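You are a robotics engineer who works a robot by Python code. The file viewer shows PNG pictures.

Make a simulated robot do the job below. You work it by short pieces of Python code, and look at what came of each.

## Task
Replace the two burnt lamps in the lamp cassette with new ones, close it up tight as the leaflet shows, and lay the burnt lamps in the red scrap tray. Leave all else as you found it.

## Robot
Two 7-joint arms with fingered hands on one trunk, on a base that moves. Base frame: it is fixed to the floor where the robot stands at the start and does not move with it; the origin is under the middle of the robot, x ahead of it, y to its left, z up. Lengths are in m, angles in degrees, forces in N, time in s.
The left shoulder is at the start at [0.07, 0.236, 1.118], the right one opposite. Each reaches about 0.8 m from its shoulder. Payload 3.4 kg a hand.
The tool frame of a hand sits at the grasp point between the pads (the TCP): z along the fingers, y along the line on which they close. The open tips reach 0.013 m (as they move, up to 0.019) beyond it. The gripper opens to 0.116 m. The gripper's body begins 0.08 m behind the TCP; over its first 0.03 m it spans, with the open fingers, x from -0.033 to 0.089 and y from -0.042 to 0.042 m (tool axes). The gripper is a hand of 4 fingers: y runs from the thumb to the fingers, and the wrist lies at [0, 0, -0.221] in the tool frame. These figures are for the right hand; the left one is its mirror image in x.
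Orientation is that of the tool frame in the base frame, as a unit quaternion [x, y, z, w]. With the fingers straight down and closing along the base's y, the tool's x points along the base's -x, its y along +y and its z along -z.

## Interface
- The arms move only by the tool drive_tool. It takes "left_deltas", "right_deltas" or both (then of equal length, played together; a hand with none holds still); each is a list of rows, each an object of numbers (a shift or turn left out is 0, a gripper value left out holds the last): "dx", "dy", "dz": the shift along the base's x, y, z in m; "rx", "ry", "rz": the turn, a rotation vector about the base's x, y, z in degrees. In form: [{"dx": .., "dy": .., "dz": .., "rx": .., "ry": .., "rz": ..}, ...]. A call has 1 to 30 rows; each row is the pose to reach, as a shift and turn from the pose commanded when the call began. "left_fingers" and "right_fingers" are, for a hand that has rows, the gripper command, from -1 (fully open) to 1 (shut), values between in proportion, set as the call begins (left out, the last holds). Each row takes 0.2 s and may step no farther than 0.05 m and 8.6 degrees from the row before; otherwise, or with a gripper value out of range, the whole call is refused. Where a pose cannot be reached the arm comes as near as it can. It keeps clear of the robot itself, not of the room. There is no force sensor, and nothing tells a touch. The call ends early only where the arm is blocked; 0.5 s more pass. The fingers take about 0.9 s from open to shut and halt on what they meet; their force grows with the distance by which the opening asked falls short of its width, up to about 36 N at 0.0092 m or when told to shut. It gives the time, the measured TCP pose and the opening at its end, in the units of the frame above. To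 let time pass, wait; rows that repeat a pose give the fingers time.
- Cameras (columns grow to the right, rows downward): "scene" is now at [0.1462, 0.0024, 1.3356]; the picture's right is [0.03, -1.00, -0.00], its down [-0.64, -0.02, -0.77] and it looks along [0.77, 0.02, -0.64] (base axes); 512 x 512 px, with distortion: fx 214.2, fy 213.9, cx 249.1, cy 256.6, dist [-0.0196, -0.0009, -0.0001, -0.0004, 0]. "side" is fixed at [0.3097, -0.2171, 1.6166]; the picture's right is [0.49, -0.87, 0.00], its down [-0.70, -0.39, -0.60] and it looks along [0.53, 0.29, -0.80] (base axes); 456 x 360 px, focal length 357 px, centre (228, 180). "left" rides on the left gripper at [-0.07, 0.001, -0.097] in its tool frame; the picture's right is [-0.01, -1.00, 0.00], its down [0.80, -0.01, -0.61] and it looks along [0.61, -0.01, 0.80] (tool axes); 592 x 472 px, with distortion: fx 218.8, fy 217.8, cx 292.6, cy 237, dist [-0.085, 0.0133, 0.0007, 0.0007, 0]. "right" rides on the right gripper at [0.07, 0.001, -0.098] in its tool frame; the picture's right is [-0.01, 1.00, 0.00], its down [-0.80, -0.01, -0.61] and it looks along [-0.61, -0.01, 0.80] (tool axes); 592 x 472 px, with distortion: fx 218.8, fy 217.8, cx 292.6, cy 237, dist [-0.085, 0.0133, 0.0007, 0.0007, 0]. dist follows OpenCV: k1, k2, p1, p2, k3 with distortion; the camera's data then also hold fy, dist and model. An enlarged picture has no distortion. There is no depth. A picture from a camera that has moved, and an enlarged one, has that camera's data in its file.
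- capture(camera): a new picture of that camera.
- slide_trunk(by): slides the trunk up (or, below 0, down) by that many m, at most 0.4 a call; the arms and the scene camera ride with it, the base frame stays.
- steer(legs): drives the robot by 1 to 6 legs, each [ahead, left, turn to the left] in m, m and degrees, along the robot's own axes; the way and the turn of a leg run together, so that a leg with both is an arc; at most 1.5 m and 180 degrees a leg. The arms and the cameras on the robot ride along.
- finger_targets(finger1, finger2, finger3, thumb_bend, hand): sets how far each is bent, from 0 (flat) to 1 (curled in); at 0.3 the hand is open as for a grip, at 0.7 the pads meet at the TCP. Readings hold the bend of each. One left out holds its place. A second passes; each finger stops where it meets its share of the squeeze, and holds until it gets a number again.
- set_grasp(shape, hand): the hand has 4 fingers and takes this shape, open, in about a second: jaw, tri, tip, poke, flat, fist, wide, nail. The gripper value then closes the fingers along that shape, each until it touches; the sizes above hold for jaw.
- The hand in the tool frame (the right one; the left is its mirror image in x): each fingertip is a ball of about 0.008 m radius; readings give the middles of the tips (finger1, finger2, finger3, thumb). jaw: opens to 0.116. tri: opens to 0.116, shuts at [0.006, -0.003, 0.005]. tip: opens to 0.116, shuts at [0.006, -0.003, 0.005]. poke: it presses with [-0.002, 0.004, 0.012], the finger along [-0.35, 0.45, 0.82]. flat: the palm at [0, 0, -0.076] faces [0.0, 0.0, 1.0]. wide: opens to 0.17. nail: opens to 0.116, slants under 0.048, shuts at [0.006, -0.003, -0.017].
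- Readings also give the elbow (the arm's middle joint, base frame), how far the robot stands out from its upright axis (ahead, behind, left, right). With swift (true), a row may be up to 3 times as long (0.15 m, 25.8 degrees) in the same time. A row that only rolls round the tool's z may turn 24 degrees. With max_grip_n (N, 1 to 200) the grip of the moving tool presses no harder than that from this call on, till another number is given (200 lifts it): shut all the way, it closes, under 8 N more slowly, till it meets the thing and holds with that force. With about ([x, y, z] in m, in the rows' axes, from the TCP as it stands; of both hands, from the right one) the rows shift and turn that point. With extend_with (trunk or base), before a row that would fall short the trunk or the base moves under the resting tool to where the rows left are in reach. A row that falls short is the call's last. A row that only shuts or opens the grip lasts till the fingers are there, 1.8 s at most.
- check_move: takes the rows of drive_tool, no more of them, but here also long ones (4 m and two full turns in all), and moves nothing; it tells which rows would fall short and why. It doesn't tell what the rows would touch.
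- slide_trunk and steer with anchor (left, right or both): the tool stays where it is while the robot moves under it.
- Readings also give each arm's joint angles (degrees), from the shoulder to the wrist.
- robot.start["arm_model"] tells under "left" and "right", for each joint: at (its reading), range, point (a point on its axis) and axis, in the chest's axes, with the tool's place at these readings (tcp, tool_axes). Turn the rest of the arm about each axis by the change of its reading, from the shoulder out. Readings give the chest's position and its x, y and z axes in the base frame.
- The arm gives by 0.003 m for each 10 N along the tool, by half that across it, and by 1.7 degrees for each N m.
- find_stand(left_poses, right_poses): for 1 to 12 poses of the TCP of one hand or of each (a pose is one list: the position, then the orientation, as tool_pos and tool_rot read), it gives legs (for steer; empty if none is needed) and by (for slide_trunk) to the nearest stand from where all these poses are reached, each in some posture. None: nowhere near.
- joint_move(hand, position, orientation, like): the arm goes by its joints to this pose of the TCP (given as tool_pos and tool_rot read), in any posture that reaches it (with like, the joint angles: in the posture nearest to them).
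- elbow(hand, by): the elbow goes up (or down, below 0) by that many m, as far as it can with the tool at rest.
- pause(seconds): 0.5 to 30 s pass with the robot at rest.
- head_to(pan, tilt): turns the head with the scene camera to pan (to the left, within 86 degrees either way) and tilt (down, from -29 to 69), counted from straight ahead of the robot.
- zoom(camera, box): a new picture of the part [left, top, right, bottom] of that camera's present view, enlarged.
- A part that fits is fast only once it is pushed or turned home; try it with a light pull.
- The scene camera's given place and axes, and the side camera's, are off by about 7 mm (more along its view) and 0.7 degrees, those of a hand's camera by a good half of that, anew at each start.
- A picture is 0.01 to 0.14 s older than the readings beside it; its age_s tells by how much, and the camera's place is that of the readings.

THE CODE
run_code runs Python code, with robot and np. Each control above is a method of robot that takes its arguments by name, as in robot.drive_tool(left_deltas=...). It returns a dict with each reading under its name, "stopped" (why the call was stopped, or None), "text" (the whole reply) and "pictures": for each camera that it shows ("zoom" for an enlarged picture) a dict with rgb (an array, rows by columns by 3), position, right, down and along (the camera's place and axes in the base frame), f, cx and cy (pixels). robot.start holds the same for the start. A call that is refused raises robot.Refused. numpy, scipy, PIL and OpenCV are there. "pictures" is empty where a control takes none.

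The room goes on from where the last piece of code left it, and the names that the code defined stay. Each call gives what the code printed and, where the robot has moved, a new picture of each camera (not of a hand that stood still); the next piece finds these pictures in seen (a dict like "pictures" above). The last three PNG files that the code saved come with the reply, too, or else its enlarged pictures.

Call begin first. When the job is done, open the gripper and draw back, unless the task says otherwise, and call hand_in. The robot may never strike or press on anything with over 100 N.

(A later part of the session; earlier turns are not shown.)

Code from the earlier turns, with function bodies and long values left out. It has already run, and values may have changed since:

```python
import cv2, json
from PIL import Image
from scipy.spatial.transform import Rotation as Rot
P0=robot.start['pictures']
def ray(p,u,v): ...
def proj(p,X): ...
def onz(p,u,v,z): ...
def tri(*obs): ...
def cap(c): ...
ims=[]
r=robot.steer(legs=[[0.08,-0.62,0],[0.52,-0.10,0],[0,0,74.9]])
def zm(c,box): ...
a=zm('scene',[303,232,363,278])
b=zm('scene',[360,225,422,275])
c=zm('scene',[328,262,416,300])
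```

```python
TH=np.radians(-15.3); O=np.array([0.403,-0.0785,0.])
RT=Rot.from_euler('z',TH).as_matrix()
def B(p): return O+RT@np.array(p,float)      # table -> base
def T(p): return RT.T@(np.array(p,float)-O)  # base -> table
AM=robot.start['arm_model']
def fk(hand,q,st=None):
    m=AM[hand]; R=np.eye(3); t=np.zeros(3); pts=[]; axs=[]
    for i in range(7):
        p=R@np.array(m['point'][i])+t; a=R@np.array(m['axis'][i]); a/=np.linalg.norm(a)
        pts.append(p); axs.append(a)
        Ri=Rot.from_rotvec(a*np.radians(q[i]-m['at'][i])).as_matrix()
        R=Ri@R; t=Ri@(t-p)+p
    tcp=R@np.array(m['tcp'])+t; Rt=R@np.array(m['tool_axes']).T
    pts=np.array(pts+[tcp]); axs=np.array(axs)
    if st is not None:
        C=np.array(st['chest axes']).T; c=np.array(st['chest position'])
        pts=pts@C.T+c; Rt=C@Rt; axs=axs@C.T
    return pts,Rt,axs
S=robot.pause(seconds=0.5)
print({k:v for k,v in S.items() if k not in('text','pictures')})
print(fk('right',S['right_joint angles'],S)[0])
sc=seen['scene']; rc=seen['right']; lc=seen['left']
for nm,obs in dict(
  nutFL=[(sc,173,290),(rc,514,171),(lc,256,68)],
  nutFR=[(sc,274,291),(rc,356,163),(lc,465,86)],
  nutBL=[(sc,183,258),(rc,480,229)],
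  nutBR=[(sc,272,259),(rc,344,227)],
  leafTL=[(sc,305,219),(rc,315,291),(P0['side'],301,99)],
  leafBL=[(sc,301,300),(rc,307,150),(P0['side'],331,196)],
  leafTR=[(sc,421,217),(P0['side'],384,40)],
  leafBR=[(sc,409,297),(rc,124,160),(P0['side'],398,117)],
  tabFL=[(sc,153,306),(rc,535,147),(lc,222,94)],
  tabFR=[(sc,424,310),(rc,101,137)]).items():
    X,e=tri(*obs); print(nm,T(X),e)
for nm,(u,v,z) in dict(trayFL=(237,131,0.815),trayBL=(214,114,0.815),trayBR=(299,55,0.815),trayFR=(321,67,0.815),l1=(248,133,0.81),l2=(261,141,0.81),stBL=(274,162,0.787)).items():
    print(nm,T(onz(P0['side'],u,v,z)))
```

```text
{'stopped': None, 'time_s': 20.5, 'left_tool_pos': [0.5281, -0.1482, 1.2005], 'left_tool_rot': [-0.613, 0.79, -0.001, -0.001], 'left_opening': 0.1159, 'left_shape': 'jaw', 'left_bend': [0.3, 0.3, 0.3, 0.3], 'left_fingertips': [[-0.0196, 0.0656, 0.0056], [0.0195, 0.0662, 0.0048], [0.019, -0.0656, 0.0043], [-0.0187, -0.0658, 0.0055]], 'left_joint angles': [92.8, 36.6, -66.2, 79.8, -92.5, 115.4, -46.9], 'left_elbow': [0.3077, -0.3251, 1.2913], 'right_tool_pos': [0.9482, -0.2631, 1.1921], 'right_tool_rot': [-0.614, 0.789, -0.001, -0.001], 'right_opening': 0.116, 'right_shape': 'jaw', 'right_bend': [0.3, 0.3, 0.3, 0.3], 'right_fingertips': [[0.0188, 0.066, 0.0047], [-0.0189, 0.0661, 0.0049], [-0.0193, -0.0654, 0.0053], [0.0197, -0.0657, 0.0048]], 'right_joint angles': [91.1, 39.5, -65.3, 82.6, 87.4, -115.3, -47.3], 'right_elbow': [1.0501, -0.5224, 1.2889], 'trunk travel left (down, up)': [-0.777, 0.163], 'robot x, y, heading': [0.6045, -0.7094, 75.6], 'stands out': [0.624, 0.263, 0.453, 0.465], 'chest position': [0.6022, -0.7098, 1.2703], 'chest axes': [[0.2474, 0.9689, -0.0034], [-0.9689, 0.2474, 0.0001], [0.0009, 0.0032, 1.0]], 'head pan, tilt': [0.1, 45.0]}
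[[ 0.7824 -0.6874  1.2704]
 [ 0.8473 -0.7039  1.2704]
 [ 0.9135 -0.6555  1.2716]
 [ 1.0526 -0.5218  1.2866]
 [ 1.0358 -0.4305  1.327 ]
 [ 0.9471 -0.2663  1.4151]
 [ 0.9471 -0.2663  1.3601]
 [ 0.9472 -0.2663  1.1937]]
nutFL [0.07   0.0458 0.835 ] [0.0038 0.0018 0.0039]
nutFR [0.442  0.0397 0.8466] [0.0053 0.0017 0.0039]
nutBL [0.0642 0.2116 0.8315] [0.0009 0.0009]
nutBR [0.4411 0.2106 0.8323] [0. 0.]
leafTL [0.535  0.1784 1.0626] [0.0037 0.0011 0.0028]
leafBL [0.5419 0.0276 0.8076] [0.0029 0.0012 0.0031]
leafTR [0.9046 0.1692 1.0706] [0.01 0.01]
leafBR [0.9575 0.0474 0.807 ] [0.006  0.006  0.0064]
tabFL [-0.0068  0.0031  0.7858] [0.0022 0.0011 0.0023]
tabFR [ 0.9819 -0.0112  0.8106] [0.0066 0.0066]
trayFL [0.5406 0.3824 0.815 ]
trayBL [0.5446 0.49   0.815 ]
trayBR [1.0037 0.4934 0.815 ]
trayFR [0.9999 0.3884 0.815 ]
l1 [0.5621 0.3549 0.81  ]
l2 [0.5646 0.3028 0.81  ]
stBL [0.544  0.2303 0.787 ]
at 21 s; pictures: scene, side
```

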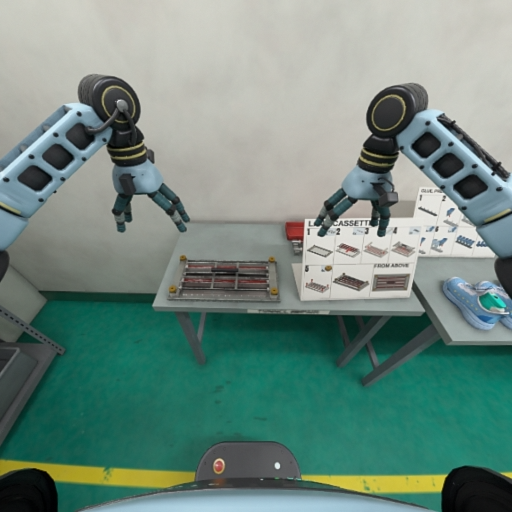

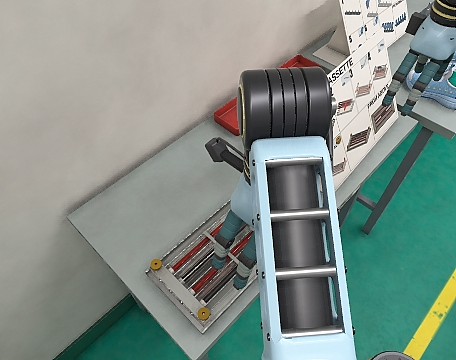

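```python
print('estop',T(tri((sc,219,465),(lc,310,183))[0]),'basefront',T(tri((sc,238,441),(lc,333,160))[0]), T([0.6045,-0.7094,0]))
Z={"dx":0}
for shape in ['tri','tip','nail','jaw']:
    r=robot.set_grasp(shape=shape,hand='right')
    print(shape,'open',r['right_opening'],r['right_fingertips'])
    for g in [0.0,0.4,0.55,0.8]:
        r=robot.drive_tool(right_deltas=[Z]*2,right_fingers=g)
        print('  ',g,r['right_opening'],r['right_bend'],r['right_fingertips'],r['time_s'])
        if g==0.55 and shape!='jaw':
            p=zm('scene',[305,160,405,260]); q=cap('right')
            im=np.zeros((512,1104,3),np.uint8); im[:,:512]=p['rgb']; im[:472,512:]=q['rgb']
            Image.fromarray(im).save(f'sh_{shape}.png')
```

```text
estop [ 0.235  -0.4205  0.2503] basefront [ 0.3269 -0.3256  0.2032] [ 0.3608 -0.5554  0.    ]
tri open 0.116 [[0.0188, 0.066, 0.0047], [-0.0189, 0.0661, 0.0049], [-0.0193, -0.0654, 0.0053], [0.0197, -0.0657, 0.0048]]
   0.0 0.0581 [0.5, 0.5, 0.5, 0.5] [[0.0193, 0.0364, 0.0046], [-0.019, 0.0363, 0.0052], [-0.0192, -0.0366, 0.0052], [0.0186, -0.0371, 0.005]] 23.8
   0.4 0.0235 [0.71, 0.71, 0.71, 0.62] [[0.0188, 0.0083, -0.0014], [-0.0192, 0.008, -0.0003], [-0.0187, -0.0079, 0.0], [0.0189, -0.0137, 0.0004]] 24.7
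   0.55 0.0252 [0.62, 0.62, 0.62, 0.62] [[0.0187, 0.02, 0.004], [-0.0191, 0.0207, 0.0044], [-0.0188, -0.02, 0.004], [0.0189, -0.0215, 0.0047]] 26.0
   0.8 0.0123 [0.68, 0.68, 0.68, 0.66] [[0.0187, 0.0123, 0.0026], [-0.0195, 0.0119, 0.0039], [-0.0188, -0.0124, 0.004], [0.0182, -0.0125, 0.0045]] 27.1
tip open 0.1149 [[0.0192, 0.0638, 0.0059], [-0.0194, 0.0637, 0.0058], [-0.0184, -0.0639, 0.0047], [0.0191, -0.0653, 0.0052]]
   0.0 0.0569 [0.5, 0.51, 0.51, 0.5] [[0.0186, 0.037, 0.0045], [-0.0191, 0.0358, 0.0058], [-0.0202, -0.0361, 0.0051], [0.0199, -0.037, 0.0041]] 29.8
   0.4 0.0357 [0.58, 0.58, 0.58, 0.58] [[0.0185, 0.0244, 0.0038], [-0.0188, 0.0247, 0.0042], [-0.0184, -0.0245, 0.0043], [0.0189, -0.0238, 0.0041]] 31.4
   0.55 0.0252 [0.62, 0.62, 0.62, 0.61] [[0.0192, 0.0198, 0.0051], [-0.019, 0.0198, 0.0044], [-0.0191, -0.0206, 0.0043], [0.0187, -0.019, 0.0049]] 32.4
   0.8 0.0117 [0.67, 0.67, 0.67, 0.66] [[0.0195, 0.0126, 0.0036], [-0.0182, 0.0133, 0.0043], [-0.0187, -0.0131, 0.0042], [0.0182, -0.0131, 0.0045]] 33.4
nail open 0.1147 [[0.0186, 0.0636, 0.0049], [-0.0193, 0.0641, 0.0045], [-0.0193, -0.0644, 0.0049], [0.0191, -0.0651, 0.0051]]
   0.0 0.058 [0.53, 0.53, 0.53, 0.48] [[0.0191, 0.0335, -0.0071], [-0.0194, 0.0347, -0.0082], [-0.0194, -0.0338, -0.0086], [0.0196, -0.0363, -0.0083]] 36.0
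   0.4 0.0344 [0.61, 0.61, 0.61, 0.48] [[0.0184, 0.0251, -0.0174], [-0.0198, 0.0247, -0.0172], [-0.0194, -0.0251, -0.017], [0.0192, -0.025, -0.0177]] 37.8
   0.55 0.025 [0.66, 0.66, 0.66, 0.48] [[0.0189, 0.02, -0.018], [-0.0195, 0.0195, -0.0167], [-0.0195, -0.0202, -0.0171], [0.0193, -0.0204, -0.0169]] 38.8
   0.8 0.0114 [0.73, 0.73, 0.73, 0.48] [[0.0186, 0.0131, -0.0184], [-0.0197, 0.0125, -0.0175], [-0.0196, -0.0122, -0.0183], [0.019, -0.0127, -0.0174]] 39.9
jaw open 0.1149 [[0.0198, 0.0646, 0.0052], [-0.0199, 0.064, 0.005], [-0.0193, -0.0643, 0.0047], [0.0195, -0.0647, 0.0044]]
   0.0 0.0573 [0.51, 0.51, 0.51, 0.5] [[0.0189, 0.0358, 0.0049], [-0.0192, 0.0361, 0.005], [-0.0191, -0.0364, 0.0052], [0.0187, -0.0372, 0.0054]] 42.6
   0.4 0.0336 [0.59, 0.59, 0.59, 0.58] [[0.0194, 0.0247, 0.0055], [-0.0186, 0.0244, 0.005], [-0.0193, -0.0248, 0.0048], [0.0192, -0.0248, 0.0047]] 43.9
   0.55 0.0266 [0.62, 0.62, 0.62, 0.61] [[0.0198, 0.0202, 0.0041], [-0.019, 0.0199, 0.004], [-0.0193, -0.0195, 0.0039], [0.0195, -0.0204, 0.0038]] 44.9
   0.8 0.0102 [0.67, 0.67, 0.67, 0.66] [[0.0192, 0.0117, 0.0041], [-0.0186, 0.0116, 0.0045], [-0.0188, -0.0113, 0.0038], [0.0192, -0.0131, 0.0047]] 46.2
at 46 s; pictures: scene, right, side, sh_tri.png, sh_tip.png, sh_nail.png
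```

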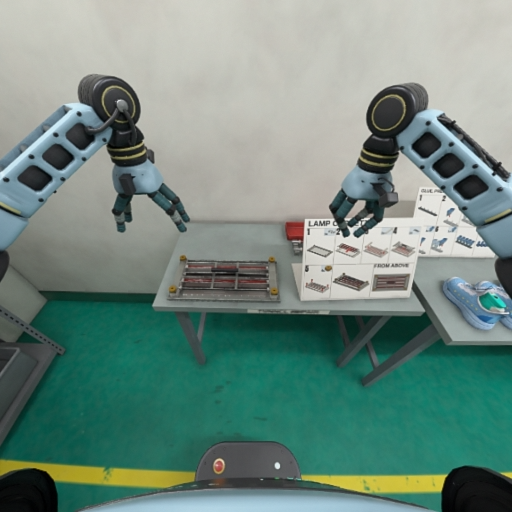

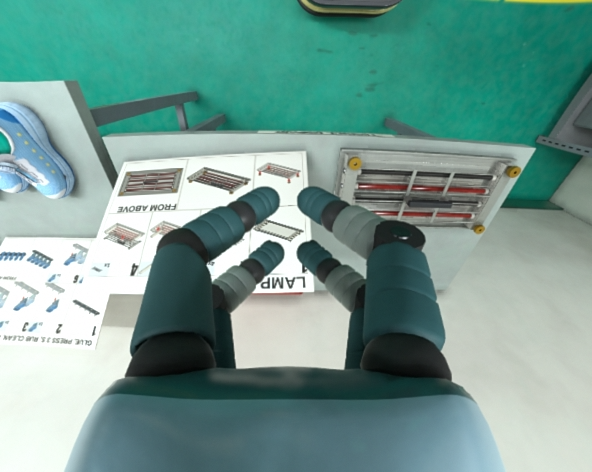

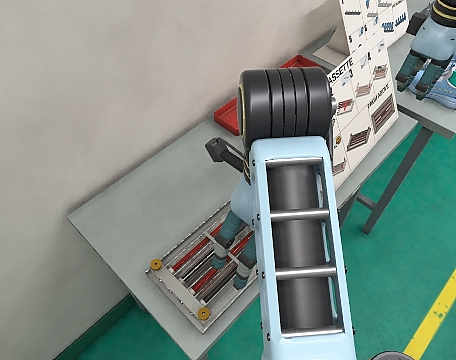

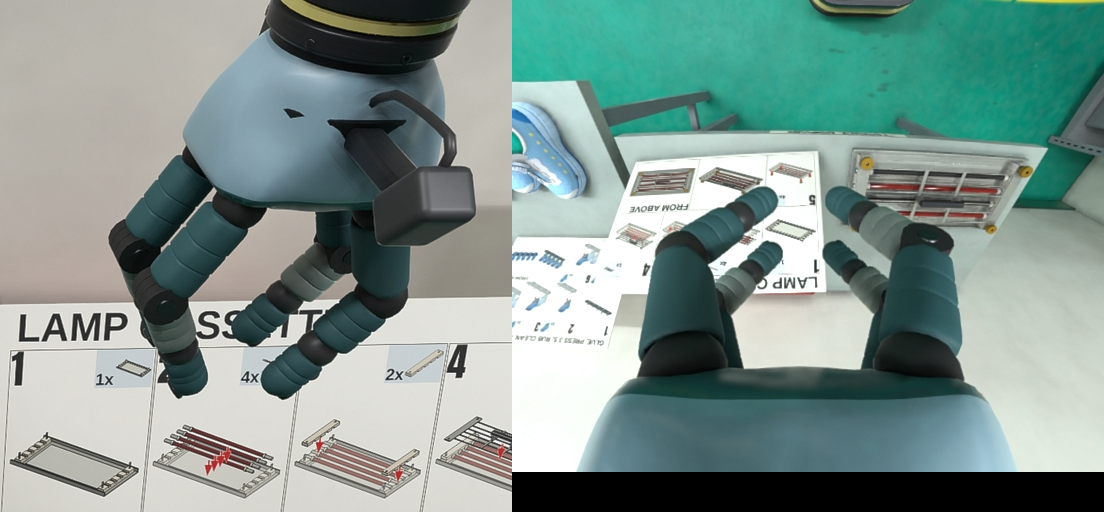

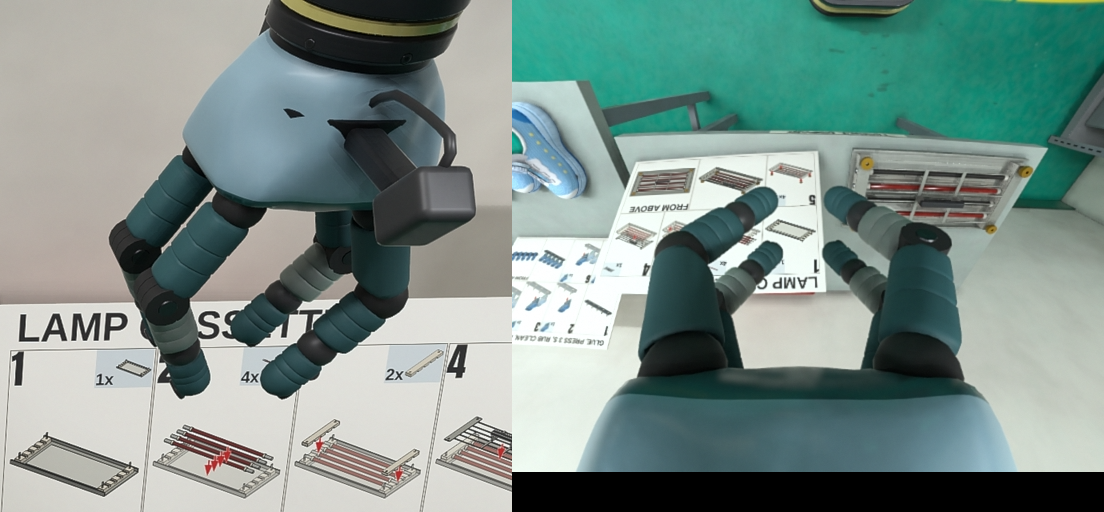

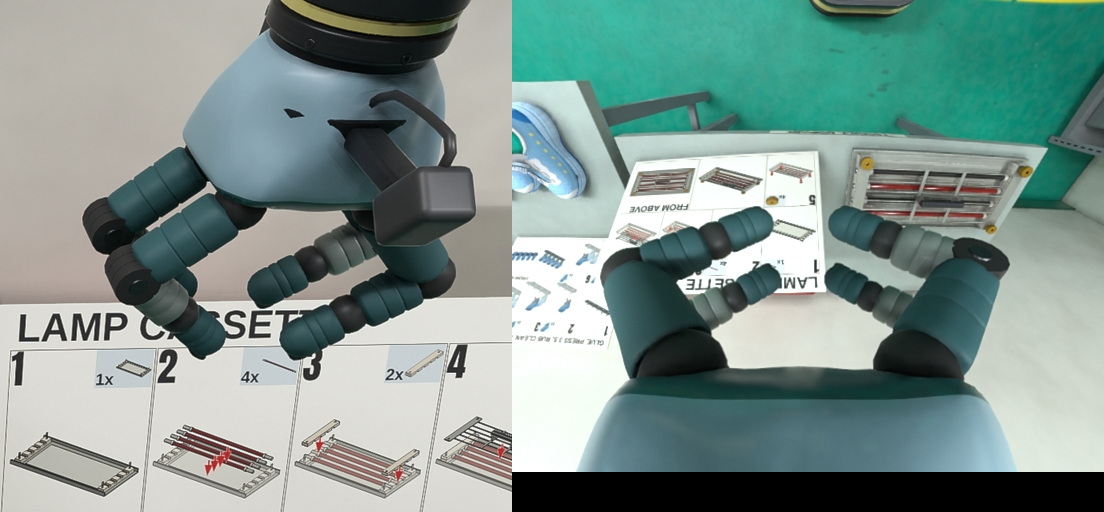

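```python
LOG=[]
CMD={}
def upd(r):
    global S
    S=r; return r
def meas(h,st=None):
    st=st or S
    return T(st[h+'_tool_pos']), RT.T@Rot.from_quat(st[h+'_tool_rot']).as_matrix()
def sync(h=None):
    for k in ([h] if h else ['left','right']): CMD[k]=meas(k)
R0=np.diag([1.,-1,-1])
def Rz(a): return Rot.from_euler('z',a,degrees=True).as_matrix()
def Rax(ax,a):
    ax=np.array(ax,float); return Rot.from_rotvec(ax/np.linalg.norm(ax)*np.radians(a)).as_matrix()
def RL(phi): return Rz(phi+180)@R0      # left hand down, camera towards direction phi
def RR(phi): return Rz(phi)@R0
def phiL(R): return np.degrees(np.arctan2(-R[1,0],-R[0,0]))
def rows_for(h,poses):
    p0,R0_=CMD[h]; rows=[]
    for p,R in poses:
        d=RT@(np.array(p)-p0); rv=RT@Rot.from_matrix(R@R0_.T).as_rotvec(degrees=True)
        rows.append(dict(dx=float(d[0]),dy=float(d[1]),dz=float(d[2]),rx=float(rv[0]),ry=float(rv[1]),rz=float(rv[2])))
    return rows
def play(h,poses,g=None,**kw):
    for i in range(0,len(poses),30):
        ch=poses[i:i+30]; a={h+'_deltas':rows_for(h,ch)}
        if g is not None: a[h+'_fingers']=float(g)
        r=upd(robot.drive_tool(**a,**kw))
        if r['stopped']:
            print('STOPPED:',r['stopped']); sync(h); return r
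        CMD[h]=(np.array(ch[-1][0],float),ch[-1][1])
    return r
def interp(p0,R0_,p,R,step=0.03,astep=7):
    p=np.array(p,float); rv=Rot.from_matrix(R@R0_.T).as_rotvec()
    n=int(max(1,np.ceil(np.linalg.norm(p-p0)/step-1e-6),np.ceil(np.degrees(np.linalg.norm(rv))/astep-1e-6)))
    return [(p0+(p-p0)*i/n,Rot.from_rotvec(rv*i/n).as_matrix()@R0_) for i in range(1,n+1)]
def go(h,p=None,R=None,step=0.03,astep=7,g=None,**kw):
    p0,R0_=CMD[h]
    return play(h,interp(p0,R0_,p0 if p is None else p,R0_ if R is None else R,step,astep),g,**kw)
def chk(h,p,R=None):
    p0,R0_=CMD[h]
    return robot.check_move(**{h+'_deltas':rows_for(h,interp(p0,R0_,p,R0_ if R is None else R,0.05,8))[:30]})['text']
def rob():
    x,y,hd=S['robot x, y, heading']; return T([x,y,0])[:2], hd-np.degrees(TH)
def stand(u,v,hd=90,**kw):
    (u0,v0),h0=rob(); d=Rz(-h0)@np.array([u-u0,v-v0,0]); legs=[[float(d[0]),float(d[1]),0]]
    if abs(hd-h0)>1.5: legs.append([0,0,float(hd-h0)])
    r=upd(robot.steer(legs=legs,**kw)); 
    if r['stopped']: print('STOPPED',r['stopped'])
    upd(robot.pause(seconds=1)); sync(); print('stand',rob())
def show(h='left'):
    p,R=meas(h); c=CMD[h]
    print(h,'pos',p,'err mm',(p-c[0])*1000,'rot err',Rot.from_matrix(R@c[1].T).as_rotvec(degrees=True).round(2),'phi %.1f'%phiL(R),'open',S[h+'_opening'],'q',S[h+'_joint angles'],'elbow',T(S[h+'_elbow']),'t',S['time_s'])
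upd(robot.pause(seconds=0.5)); sync()
print(rob()); show('left'); show('right')
print(chk('right',[0.80,-0.30,1.10]))
```

```text
(array([ 0.3608, -0.5554]), np.float64(90.89999999999999))
left pos [ 0.1391 -0.0342  1.2005] err mm [0. 0. 0.] rot err [0. 0. 0.] phi 90.9 open 0.1159 q [92.8, 36.6, -66.2, 79.8, -92.5, 115.4, -46.9] elbow [-0.0269 -0.263   1.2913] t 46.7
right pos [ 0.5731 -0.0355  1.1925] err mm [0. 0. 0.] rot err [0. 0. 0.] phi 91.1 open 0.011 q [91.1, 39.6, -65.1, 83.1, 87.5, -115.4, -47.0] elbow [ 0.7454 -0.2574  1.2871] t 46.7
every row is in reach
right fingertips at the last pose, as now bent (base frame): [[1.079, -0.594, 1.095], [1.088, -0.557, 1.095], [1.113, -0.563, 1.095], [1.105, -0.601, 1.095]]
at 47 s; pictures: scene, side
```

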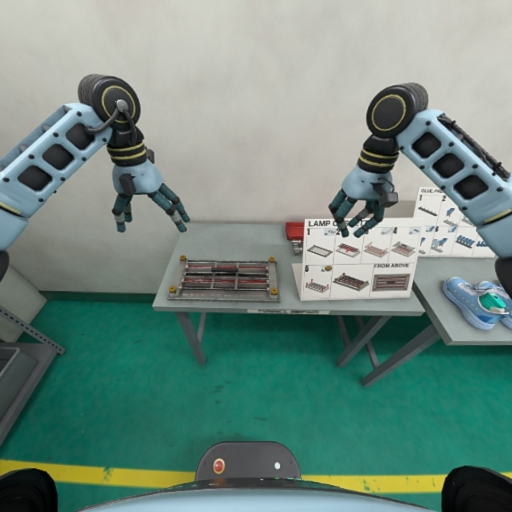

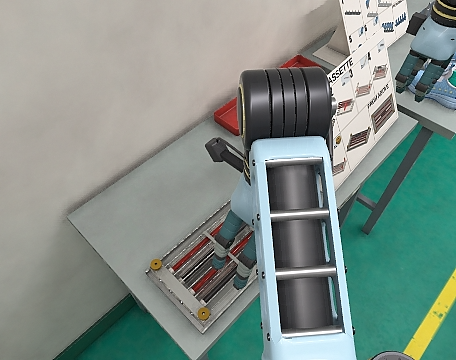

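```python
go('right',[0.80,-0.33,1.12],step=0.04); show('right')
go('left',[0.14,-0.16,1.12],step=0.04); show('left')
stand(0.42,-0.29)
upd(robot.slide_trunk(by=-0.05)); upd(robot.head_to(pan=15,tilt=55)); upd(robot.pause(seconds=1)); sync()
show('left'); show('right'); print(S['text'])
```

```text
right pos [ 0.8009 -0.3301  1.1216] err mm [ 0.8812 -0.0675  1.6   ] rot err [0.14 0.18 0.09] phi 91.2 open 0.0111 q [86.3, 128.8, -72.4, 136.9, 102.5, -98.1, -80.7] elbow [ 0.828  -0.6331  1.2949] t 49.3
left pos [ 0.1389 -0.1646  1.1223] err mm [-1.0503 -4.5676  2.3   ] rot err [0. 0. 0.] phi 90.9 open 0.1159 q [90.1, 60.2, -77.1, 120.4, -83.3, 101.2, -29.1] elbow [-0.1021 -0.3395  1.282 ] t 51.4
stand (array([ 0.4126, -0.2902]), np.float64(90.89999999999999))
left pos [0.1983 0.1046 1.0717] err mm [0. 0. 0.] rot err [0. 0. 0.] phi 90.8 open 0.1159 q [90.5, 60.4, -77.4, 120.5, -83.1, 101.1, -29.2] elbow [-0.0439 -0.0681  1.2328] t 58.7
right pos [ 0.8613 -0.064   1.072 ] err mm [0. 0. 0.] rot err [0. 0. 0.] phi 90.9 open 0.0111 q [85.7, 128.9, -71.7, 136.8, 102.8, -98.2, -80.8] elbow [ 0.8859 -0.3607  1.2449] t 58.7
time_s: 58.7
left_tool_pos: [0.6219, -0.0299, 1.0717]
left_tool_rot: [-0.612, 0.791, 0.0, -0.001]
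left_opening: 0.1159
left_shape: jaw
left_bend: [0.3, 0.3, 0.3, 0.3]
left_fingertips: [[-0.0196, 0.0656, 0.0056], [0.0195, 0.0662, 0.0048], [0.019, -0.0656, 0.0043], [-0.0187, -0.0658, 0.0055]]
left_joint angles: [90.5, 60.4, -77.4, 120.5, -83.1, 101.1, -29.2]
left_elbow: [0.3427, -0.1326, 1.2328]
right_tool_pos: [1.2169, -0.3675, 1.072]
right_tool_rot: [-0.613, 0.79, -0.001, -0.001]
right_opening: 0.0111
right_shape: jaw
right_bend: [0.66, 0.66, 0.66, 0.66]
right_fingertips: [[0.019, 0.0139, 0.0048], [-0.0191, 0.0137, 0.0051], [-0.0187, -0.0138, 0.0048], [0.0192, -0.0133, 0.0051]]
right_joint angles: [85.7, 128.9, -71.7, 136.8, 102.8, -98.2, -80.8]
right_elbow: [1.1623, -0.6602, 1.2449]
trunk travel left (down, up): [-0.731, 0.209]
robot x, y, heading: [0.7244, -0.4673, 75.6]
stands out: [0.496, 0.263, 0.526, 0.533]
chest position: [0.7304, -0.4682, 1.2235]
chest axes: [[0.2498, 0.9683, -0.0012], [-0.9683, 0.2498, 0.0005], [0.0008, 0.0011, 1.0]]
head pan, tilt: [15.0, 54.9]
at 59 s; pictures: scene, right, left, side
```

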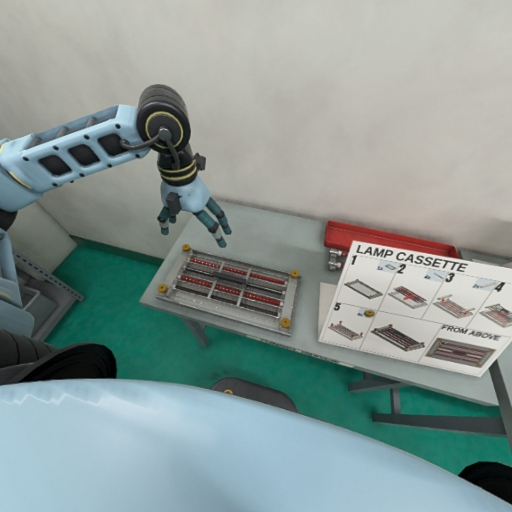

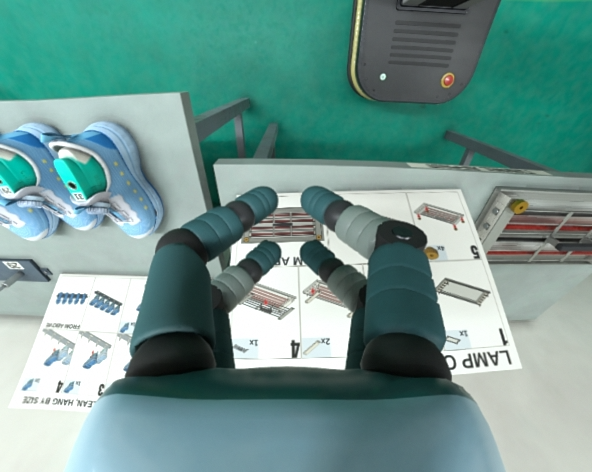

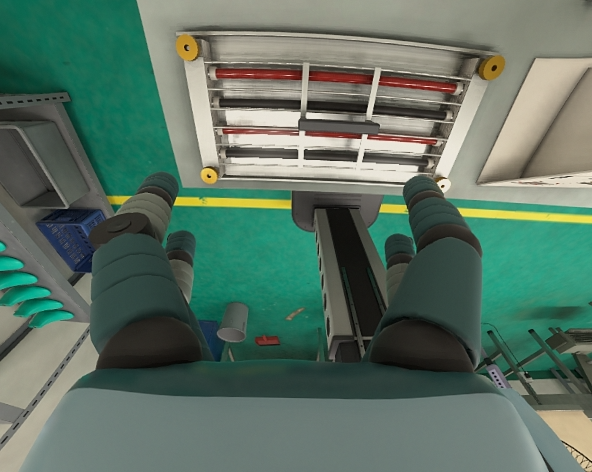

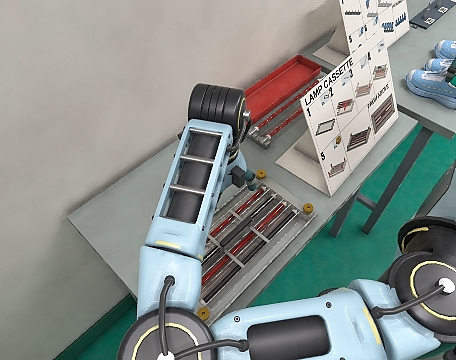

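```python
def settle(h='left',tgt=None,R=None,tol=0.0003,n=3,rot=True):
    # closed loop on the measured pose (free air only)
    for i in range(n):
        p,Rm=meas(h); e=np.array(tgt)-p
        er=Rot.from_matrix(R@Rm.T).as_rotvec() if (R is not None and rot) else np.zeros(3)
        if np.linalg.norm(e)<tol and np.degrees(np.linalg.norm(er))<0.25: break
        play(h,[(CMD[h][0]+e,Rot.from_rotvec(er).as_matrix()@CMD[h][1])]*2)
    return np.array(tgt)-meas(h)[0]
def look(cam,X,half=0.03,base=None):
    p=base or cap(cam)
    uv=proj(p,B(X))[0]; d=np.dot(B(X)-p['position'],p['along'])
    H,W=p['rgb'].shape[:2]
    hh=max(half/d*p['f'],H/12/1.0); hw=hh*W/H
    box=[uv[0]-hw,uv[1]-hh,uv[0]+hw,uv[1]+hh]
    sx=max(0,-box[0])-max(0,box[2]-W); sy=max(0,-box[1])-max(0,box[3]-H)
    box=[box[0]+sx,box[1]+sy,box[2]+sx,box[3]+sy]
    z=zm(cam,np.round(box)); z['cam']=cam; z['st']=S
    return z
def save(name,*ps,scale=1):
    ims=[p['rgb'] if isinstance(p,dict) else p for p in ps]
    H=max(i.shape[0] for i in ims); W=sum(i.shape[1] for i in ims)
    o=np.zeros((H,W,3),np.uint8); x=0
    for i in ims: o[:i.shape[0],x:x+i.shape[1]]=i; x+=i.shape[1]
    im=Image.fromarray(o)
    if scale!=1: im=im.resize((int(W*scale),int(H*scale)),Image.BICUBIC)
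    im.save(name+'.png')
NUT=dict(FL=np.array([0.068,0.044,0.836]),BL=np.array([0.066,0.210,0.836]),FR=np.array([0.442,0.042,0.836]),BR=np.array([0.441,0.209,0.836]))
go('left',[0.068,0.044,0.95],RL(90)); go('left',[0.068,0.044,0.90]); show()
upd(robot.pause(seconds=1)); show()
z=look('left',NUT['FL'],0.035); print({k:v for k,v in z.items() if k not in('rgb','st')}); 
c=cap('left'); print({k:v for k,v in c.items() if k not in('rgb','st')})
save('a',z,scale=2)
```

```text
left pos [0.0684 0.0483 0.9007] err mm [0.3903 4.2567 0.7   ] rot err [-0.25  0.05  0.35] phi 90.3 open 0.1159 q [68.6, 88.5, -89.1, 126.5, -102.8, 74.1, -50.8] elbow [-0.0913 -0.1945  1.2132] t 62.3
left pos [0.0684 0.0479 0.9008] err mm [0.373  3.9409 0.8   ] rot err [-0.16 -0.02  0.35] phi 90.3 open 0.1159 q [68.6, 88.6, -89.1, 126.6, -102.9, 74.0, -50.8] elbow [-0.0906 -0.196   1.2107] t 63.3
Traceback (most recent call last):
  File "code12", line 31, in <module>
    z=look('left',NUT['FL'],0.035); print({k:v for k,v in z.items() if k not in('rgb','st')});
  File "code12", line 12, in look
    uv=proj(p,B(X))[0]; d=np.dot(B(X)-p['position'],p['along'])
       ~~~~^^^^^^^^
  File "code2", line 22, in proj
    d=np.array(p.get('dist',[0,0,0,0,0]) or [0,0,0,0,0],float)
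               ^^^^^^^^^^^^^^^^^^^^^^^^^^^^^^^^^^^^^^^^
ValueError: The truth value of an array with more than one element is ambiguous. Use a.any() or a.all()
at 63 s; pictures: scene, left, side
```

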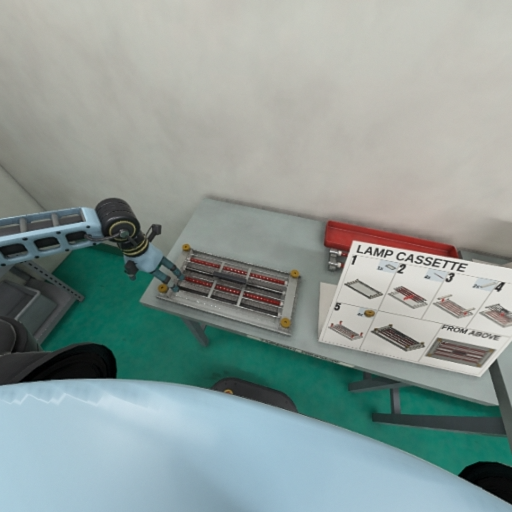

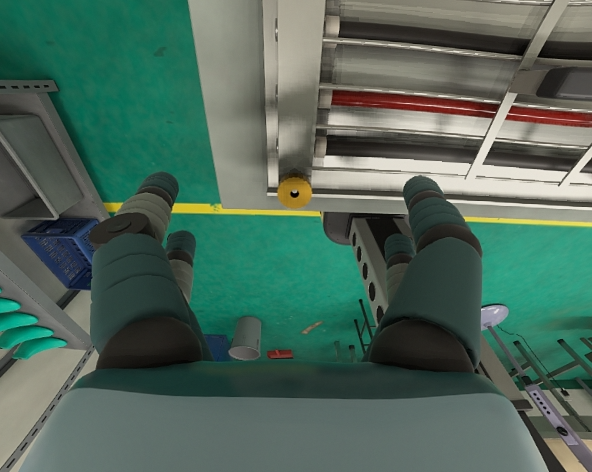

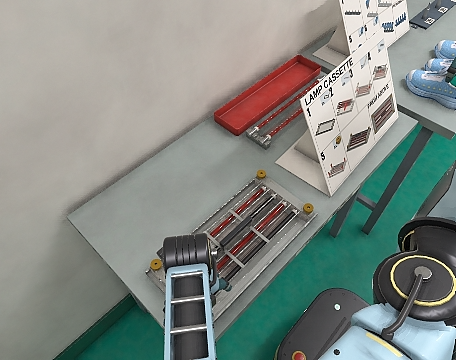

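```python
def proj(p,X):
    X=np.atleast_2d(np.array(X,float))-np.array(p['position'])
    c=np.stack([X@np.array(p['right']),X@np.array(p['down']),X@np.array(p['along'])],1)
    K=np.array([[p['f'],0,p['cx']],[0,p.get('fy',p['f']),p['cy']],[0,0,1.]])
    d=np.array(p.get('dist',np.zeros(5)),float)
    return cv2.projectPoints(c,np.zeros(3),np.zeros(3),K,d)[0][:,0]
z=look('left',NUT['FL'],0.035); print({k:v for k,v in z.items() if k not in('rgb','st')}); 
c=cap('left'); print({k:v for k,v in c.items() if k not in('rgb','st')})
save('a',z,scale=2)
z2=look('scene',NUT['FR'],0.05); save('b',z2,scale=2)
print({k:v for k,v in z2.items() if k not in('rgb','st')})
```

```text
{'position': array([0.4993, 0.0173, 0.9975]), 'right': array([ 0.9686, -0.2487, -0.0006]), 'down': array([-0.1971, -0.7692,  0.6079]), 'along': array([-0.1516, -0.5887, -0.7941]), 'f': 1136.7, 'cx': 302.0, 'cy': 502.1, 'age_s': 0.025, 'cam': 'left'}
{'position': array([0.4993, 0.0173, 0.9975]), 'right': array([ 0.9686, -0.2487, -0.0006]), 'down': array([-0.1971, -0.7692,  0.6079]), 'along': array([-0.1516, -0.5887, -0.7941]), 'f': 218.8, 'cx': 292.6, 'cy': 237.0, 'fy': 217.8, 'dist': array([-0.085 ,  0.0133,  0.0007,  0.0007,  0.    ]), 'model': 'radial', 'age_s': 0.025}
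{'position': array([ 0.7417, -0.3438,  1.4183]), 'right': array([ 1.    ,  0.0095, -0.0003]), 'down': array([ 0.0076, -0.8188, -0.5741]), 'along': array([-0.0057,  0.5741, -0.8188]), 'f': 1264.4, 'cx': 36.1, 'cy': -136.5, 'age_s': 0.045, 'cam': 'scene'}
at 63 s; pictures: a.png, b.png
```

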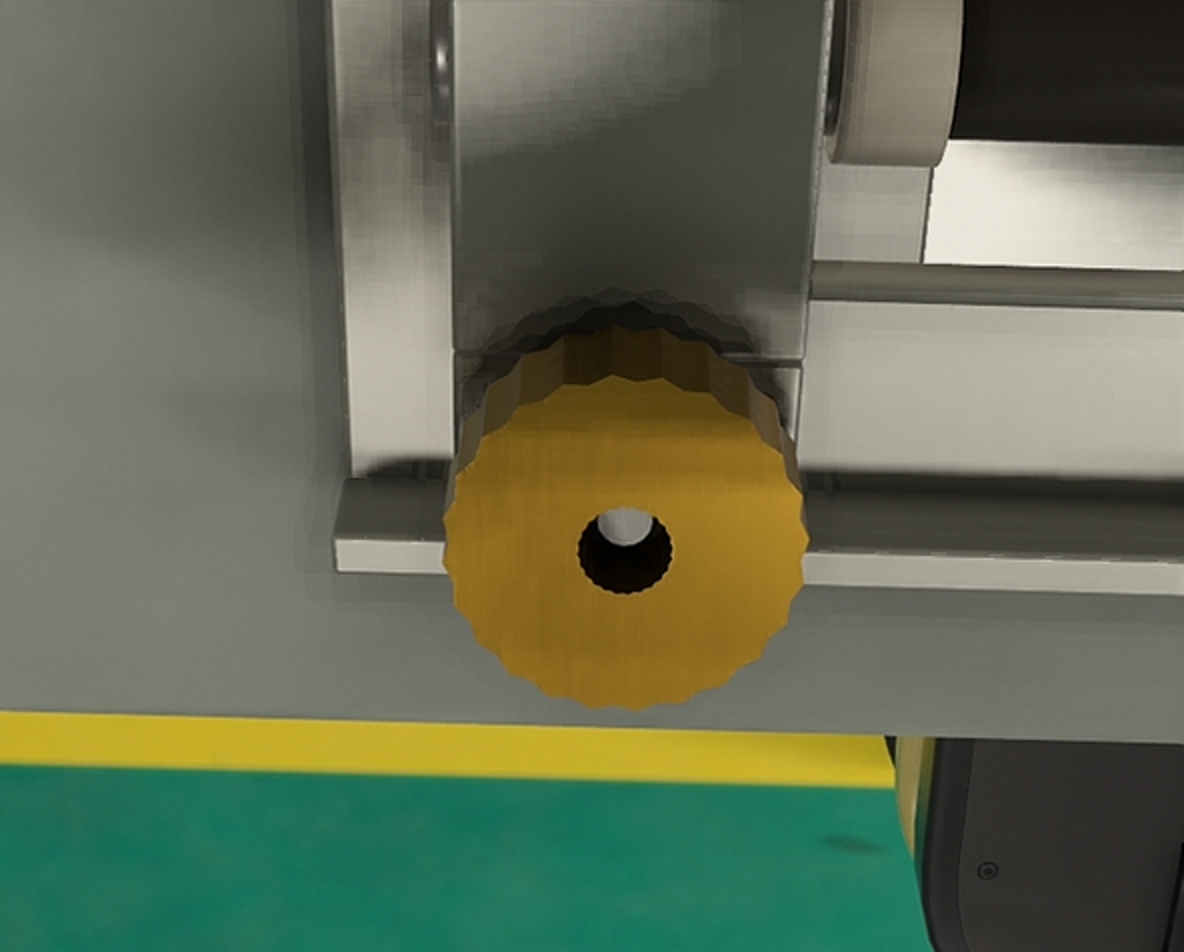

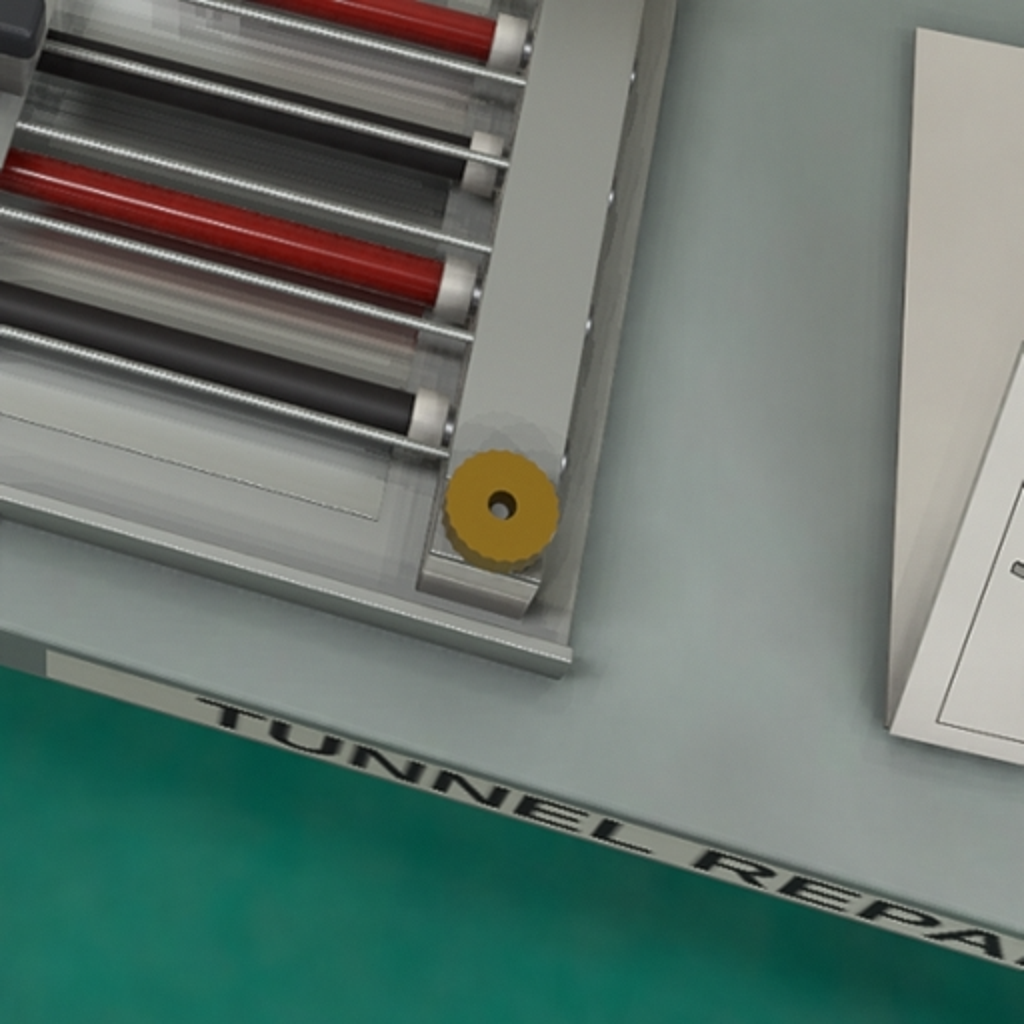

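```python
def yellow(rgb):
    f=rgb.astype(float)+1; r,g,b=f[...,0],f[...,1],f[...,2]
    return ((r-b)/r>0.45)&(g/r>0.5)&(g/r<0.86)&(r>70)
def find_hole(z,X=None,dbg=False):
    rgb=z['rgb']; m=yellow(rgb).astype(np.uint8)
    m=cv2.morphologyEx(m,cv2.MORPH_OPEN,np.ones((3,3),np.uint8))
    cs,hi=cv2.findContours(m,cv2.RETR_CCOMP,cv2.CHAIN_APPROX_NONE)
    best=None
    for i,c in enumerate(cs):
        par=hi[0][i][3]
        if par<0 or len(c)<20: continue
        a=cv2.contourArea(c); A=cv2.contourArea(cs[par])
        if not(0.02<a/A<0.12): continue
        e=cv2.fitEllipse(c); ea=np.pi*e[1][0]*e[1][1]/4
        if abs(a/ea-1)>0.06: continue
        d=0 if X is None else np.linalg.norm(np.array(e[0])-proj(z,B(X))[0])
        if best is None or d<best[0]: best=(d,e)
    if best is None: return None
    return np.array(best[1][0])+0.5, best[1]
CAL=[]
def collect(names=NUT.keys(),cam='left'):
    c=cap(cam); out=[]
    for n in names:
        uv=proj(c,B(NUT[n]))[0]; d=np.dot(B(NUT[n])-c['position'],c['along'])
        if d<0.03 or not(30<uv[0]<562 and 25<uv[1]<350) or np.linalg.norm(B(NUT[n])-c['position'])>0.42: continue
        z=look(cam,NUT[n],0.03,base=c); h=find_hole(z,NUT[n])
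        if h is None: continue
        zz={k:v for k,v in z.items() if k!='rgb'}
        CAL.append((cam,n,zz,h[0],h[1])); out.append((n,(h[0]-proj(z,B(NUT[n]))[0]).round(1)))
    return out
def roll_to(phi,h='left',astep=20):
    p,R=CMD[h]; a=phi-PHI[0]; n=int(max(1,np.ceil(abs(a)/astep)))
    play(h,[(p,Rz(a*i/n)@R) for i in range(1,n+1)]); PHI[0]=phi
PHI=[90.]
print(collect())
go('left',[0.066,0.21,0.90]); upd(robot.pause(seconds=0.7)); show(); print(collect())
for phi in [150,210,270,30,-15,90]:
    roll_to(phi); upd(robot.pause(seconds=0.7)); show(); print(phi,collect())
```

```text
[('FL', array([16.7, 37.3]))]
left pos [0.0671 0.2128 0.8985] err mm [ 1.1388  2.7568 -1.5   ] rot err [-0.16 -0.02  0.35] phi 90.3 open 0.1159 q [73.4, 58.6, -85.9, 85.4, -97.8, 79.4, -63.3] elbow [-0.0382 -0.0669  1.1844] t 66.0
[('FL', array([ 6.5, 53.7])), ('BL', array([41.1, 83.3]))]
left pos [0.0676 0.2128 0.8989] err mm [ 1.551   2.7659 -1.1   ] rot err [-0.03 -0.23 -0.24] phi 149.8 open 0.1159 q [74.4, 58.8, -86.7, 85.7, -97.3, 79.3, -3.7] elbow [-0.0392 -0.0674  1.1819] t 67.8
150 []
left pos [0.067  0.2128 0.8987] err mm [ 1.016   2.8268 -1.3   ] rot err [ 0.04 -0.11  0.12] phi -149.9 open 0.1159 q [72.1, 58.7, -83.6, 85.6, -98.5, 80.3, 56.4] elbow [-0.0401 -0.0709  1.1739] t 69.6
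210 [('FL', array([-159.9,  -66.8])), ('BL', array([-107.7,    3.9]))]
left pos [0.0682 0.2121 0.8988] err mm [ 2.2444  2.1262 -1.2   ] rot err [-0.16 -0.02  0.03] phi -90.0 open 0.1159 q [71.3, 58.5, -82.8, 85.6, -99.1, 80.5, 116.3] elbow [-0.0397 -0.0692  1.1768] t 71.6
270 [('BL', array([-60.2, -77.1]))]
left pos [0.0684 0.2113 0.8989] err mm [ 2.359   1.3281 -1.1   ] rot err [-0.19  0.17  0.12] phi 30.1 open 0.1159 q [75.3, 58.6, -88.2, 85.7, -97.0, 78.8, -123.0] elbow [-0.0405 -0.0662  1.1844] t 75.3
30 []
left pos [0.0681 0.2119 0.8989] err mm [ 2.1042  1.8805 -1.1   ] rot err [-0.12  0.23  0.28] phi -14.7 open 0.1159 q [75.3, 58.7, -88.3, 86.0, -97.1, 78.8, -167.7] elbow [-0.0404 -0.0676  1.1827] t 77.1
-15 [('FL', array([145. , -33.4])), ('BL', array([ 61.4, -49. ]))]
left pos [0.0673 0.2131 0.8997] err mm [ 1.2525  3.0989 -0.3   ] rot err [ 0.2  -0.3   0.03] phi 90.0 open 0.1159 q [72.9, 58.9, -85.2, 85.7, -98.1, 79.2, -63.7] elbow [-0.0406 -0.0721  1.1819] t 79.5
90 [('FL', array([ 4.6, 54.1])), ('BL', array([38.6, 81.7]))]
at 80 s; pictures: scene, left, side, 104_zoom.png, 108_zoom.png, 109_zoom.png
```

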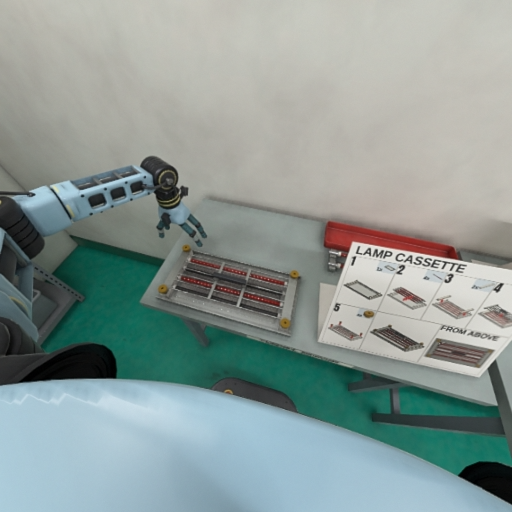

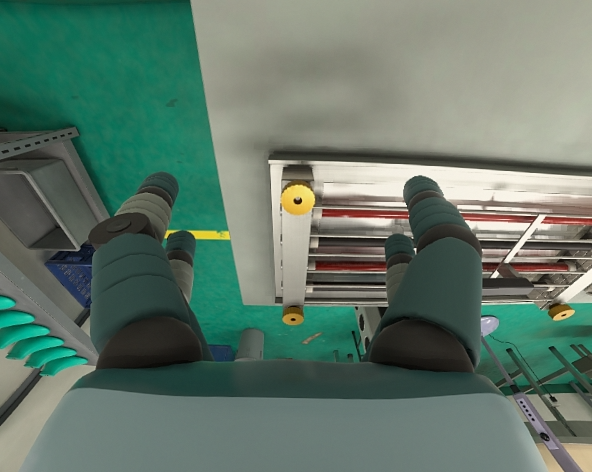

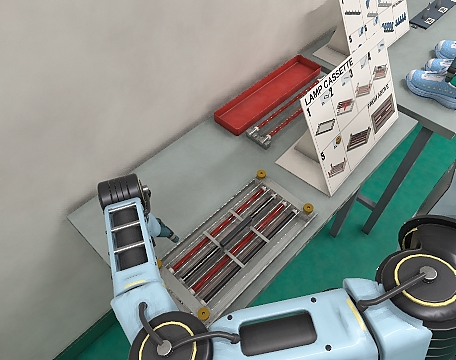

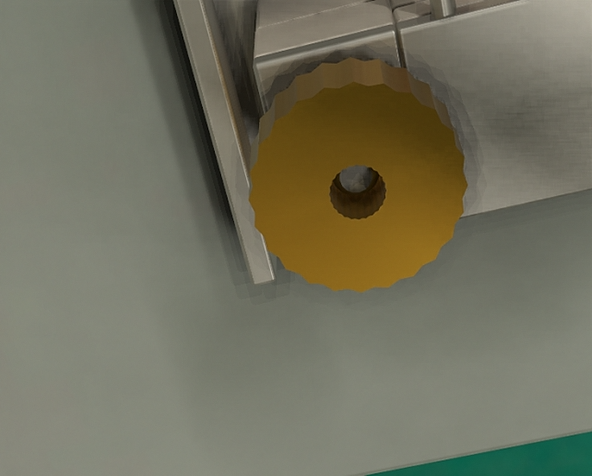

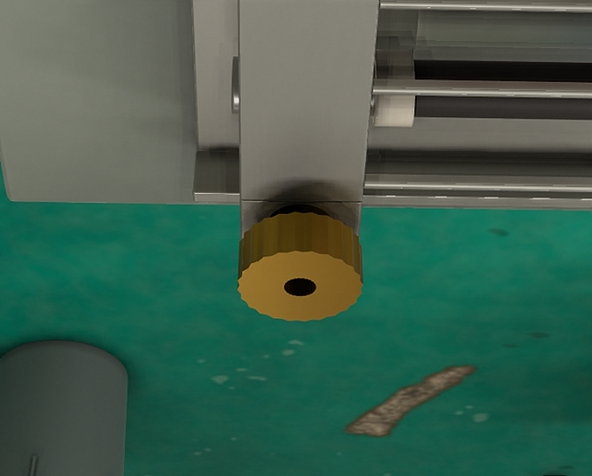

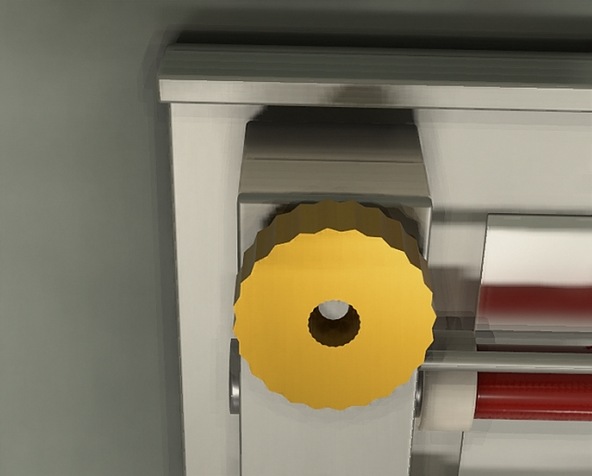

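```python
from scipy import ndimage as ndi
from scipy.optimize import least_squares
def find_hole(z,X=None,dbg=False):
    rgb=z['rgb']; m=yellow(rgb); m=ndi.binary_opening(m,iterations=1); f=ndi.binary_fill_holes(ndi.binary_closing(m,iterations=2))
    lab,n=ndi.label(f)
    if n==0: return None
    sizes=ndi.sum(f,lab,range(1,n+1)); cands=[i+1 for i in range(n) if sizes[i]>0.25*sizes.max() and sizes[i]>400]
    if not cands: return None
    if X is not None:
        q=proj(z,B(X))[0]; k=min(cands,key=lambda i:np.linalg.norm(np.array(ndi.center_of_mass(f,lab,i))[::-1]-q))
    else: k=cands[0]
    f=lab==k; Rn=np.sqrt(f.sum()/np.pi)
    dt=ndi.distance_transform_edt(f); core=dt>0.33*dt.max()
    red=rgb[...,0].astype(float); med=np.median(red[core&m])
    hole=core&((~m)|(red<0.55*med)); hole=ndi.binary_opening(hole,iterations=1)
    l2,n2=ndi.label(hole)
    if n2==0: return None
    cm=np.array(ndi.center_of_mass(f))
    ok=[i for i in range(1,n2+1) if (l2==i).sum()>0.01*f.sum() and not (ndi.binary_dilation(l2==i,iterations=2)&~core).any()]
    if not ok: ok=list(range(1,n2+1))
    k2=max(ok,key=lambda i:(l2==i).sum())
    c=np.array(ndi.center_of_mass(l2==k2))[::-1]
    im=cv2.GaussianBlur(rgb.astype(np.float32),(0,0),0.8); ch=im[...,0]-im[...,2]
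    for it in range(2):
        pts=[]
        for a in np.radians(np.arange(0,360,6)):
            rs=np.arange(0.40*Rn,0.05*Rn,-0.25); xs=c[0]+rs*np.cos(a); ys=c[1]+rs*np.sin(a)
            v=ndi.map_coordinates(ch,[ys,xs],order=1); g=-np.gradient(v)
            if g.max()<=0: continue
            i=np.argmax(g>0.5*g.max())
            while i+1<len(g) and g[i+1]>g[i]: i+=1
            pts.append((xs[i],ys[i]))
        pts=np.array(pts,np.float32); keep=np.ones(len(pts),bool)
        for j in range(4):
            e=cv2.fitEllipse(pts[keep]); a=np.radians(e[2]); d=pts-np.array(e[0])
            x=d@[np.cos(a),np.sin(a)]/(e[1][0]/2); y=d@[-np.sin(a),np.cos(a)]/(e[1][1]/2)
            res=np.abs(np.hypot(x,y)-1); keep=res<=max(0.04,np.percentile(res,75))
        c=np.array(e[0])
    if np.percentile(res,70)>0.08: return None
    return c+0.5,e
def collect(names=NUT.keys(),cam='left'):
    c=cap(cam); out=[]
    for n in names:
        uv=proj(c,B(NUT[n]))[0]; d=np.dot(B(NUT[n])-c['position'],c['along'])
        if d<0.03 or not(30<uv[0]<562 and 25<uv[1]<340) or np.linalg.norm(B(NUT[n])-c['position'])>0.36: continue
        z=look(cam,NUT[n],0.03,base=c)
        try: h=find_hole(z,NUT[n])
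        except Exception as ex: h=None
        if h is None: out.append((n,None)); continue
        CAL.append((cam,n,z,h[0],h[1])); out.append((n,(h[0]-proj(z,B(NUT[n]))[0]).round(1)))
    return out
CAL=[]
def view(p,R):
    go('left',p,R); upd(robot.pause(seconds=0.6)); print(np.round(p,3),S['left_joint angles'],collect())
for phi,zz in [(90,0.885),(150,0.89),(210,0.885),(270,0.89),(180,0.93),(90,0.95),(30,0.89),(-10,0.885)]:
    roll_to(phi); view([0.066,0.205,zz],RL(phi))
roll_to(90)
for ax,a in [([1,0,0],20),([1,0,0],-15),([0,1,0],18),([0,1,0],-18)]:
    view([0.066,0.19,0.91],Rax(ax,a)@RL(90))
view([0.068,0.044,0.89],RL(90))
for phi in [170,250]:
    roll_to(phi); view([0.068,0.044,0.89],RL(phi))
roll_to(90)
def sheet(items,name):
    tiles=[]
    for cam,n,z,c,e in items:
        im=z['rgb'].copy(); cv2.ellipse(im,e,(0,255,255),1)
        x,y=int(c[0]),int(c[1]); im=cv2.copyMakeBorder(im,60,60,60,60,cv2.BORDER_CONSTANT); tiles.append(im[y:y+120,x:x+120])
    while len(tiles)%8: tiles.append(np.zeros((120,120,3),np.uint8))
    save(name,np.vstack([np.hstack(tiles[i:i+8]) for i in range(0,len(tiles),8)]))
sheet(CAL,'a')
```

```text
[0.066 0.205 0.885] [71.2, 59.3, -85.7, 86.2, -98.9, 77.2, -63.4] [('FL', array([ 3.2, 60.6])), ('BL', array([37. , 88.5]))]
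[0.066 0.205 0.89 ] [71.9, 59.6, -85.5, 86.9, -98.7, 78.3, -3.0] [('FL', None), ('BL', array([-42.5, -34.7]))]
[0.066 0.205 0.885] [70.4, 59.1, -84.4, 86.4, -99.6, 78.1, 57.2] [('FL', None), ('BL', array([-98. ,  18.6]))]
[0.066 0.205 0.89 ] [69.8, 59.2, -82.8, 86.7, -99.8, 79.4, 117.1] [('BL', array([-56.5, -64.9]))]
[0.066 0.205 0.93 ] [78.2, 60.8, -86.4, 89.1, -95.8, 83.3, 27.6] [('FL', array([-83.5,   4.2])), ('BL', array([-74.4,  33.8]))]
[0.066 0.205 0.95 ] [79.4, 61.3, -84.5, 89.8, -95.1, 86.4, -62.3] [('FL', array([ 3.5, 37.9])), ('BL', None)]
[0.066 0.205 0.89 ] [75.9, 59.7, -89.5, 87.1, -96.6, 78.0, -122.8] [('FL', None), ('BL', None)]
[0.066 0.205 0.885] [75.8, 59.3, -90.7, 86.4, -96.6, 76.7, -162.7] [('FL', array([155. , -24.9])), ('BL', array([ 67.6, -47. ]))]
[0.066 0.19  0.91 ] [72.7, 77.0, -88.9, 112.0, -112.8, 60.9, -50.0] [('BL', None)]
[0.066 0.19  0.91 ] [77.5, 51.8, -87.8, 74.6, -89.9, 94.4, -68.0] [('FL', array([11.9, 42.3])), ('BL', array([44.6, 81.9]))]
[0.066 0.19  0.91 ] [78.8, 56.5, -93.3, 96.0, -111.2, 89.7, -49.0] [('FL', array([-12.4,  50.8])), ('BL', None)]
[0.066 0.19  0.91 ] [70.5, 67.0, -82.7, 84.6, -78.5, 74.0, -77.4] [('FL', array([22.4, 42.6])), ('BL', None)]
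[0.068 0.044 0.89 ] [64.8, 88.4, -87.2, 126.2, -104.1, 72.2, -50.8] [('FL', array([10. , 48.8]))]
[0.068 0.044 0.89 ] [61.2, 88.7, -83.6, 126.8, -104.5, 72.3, 29.4] [('FL', array([-38.8,  43.8])), ('BL', array([ 5.7, 55.7]))]
[0.068 0.044 0.89 ] [57.8, 88.3, -80.2, 126.5, -104.8, 72.9, 109.8] [('FL', array([-46.6, -12.6])), ('BL', array([-37.2,  25.6]))]
at 119 s; pictures: scene, left, side, a.png
```

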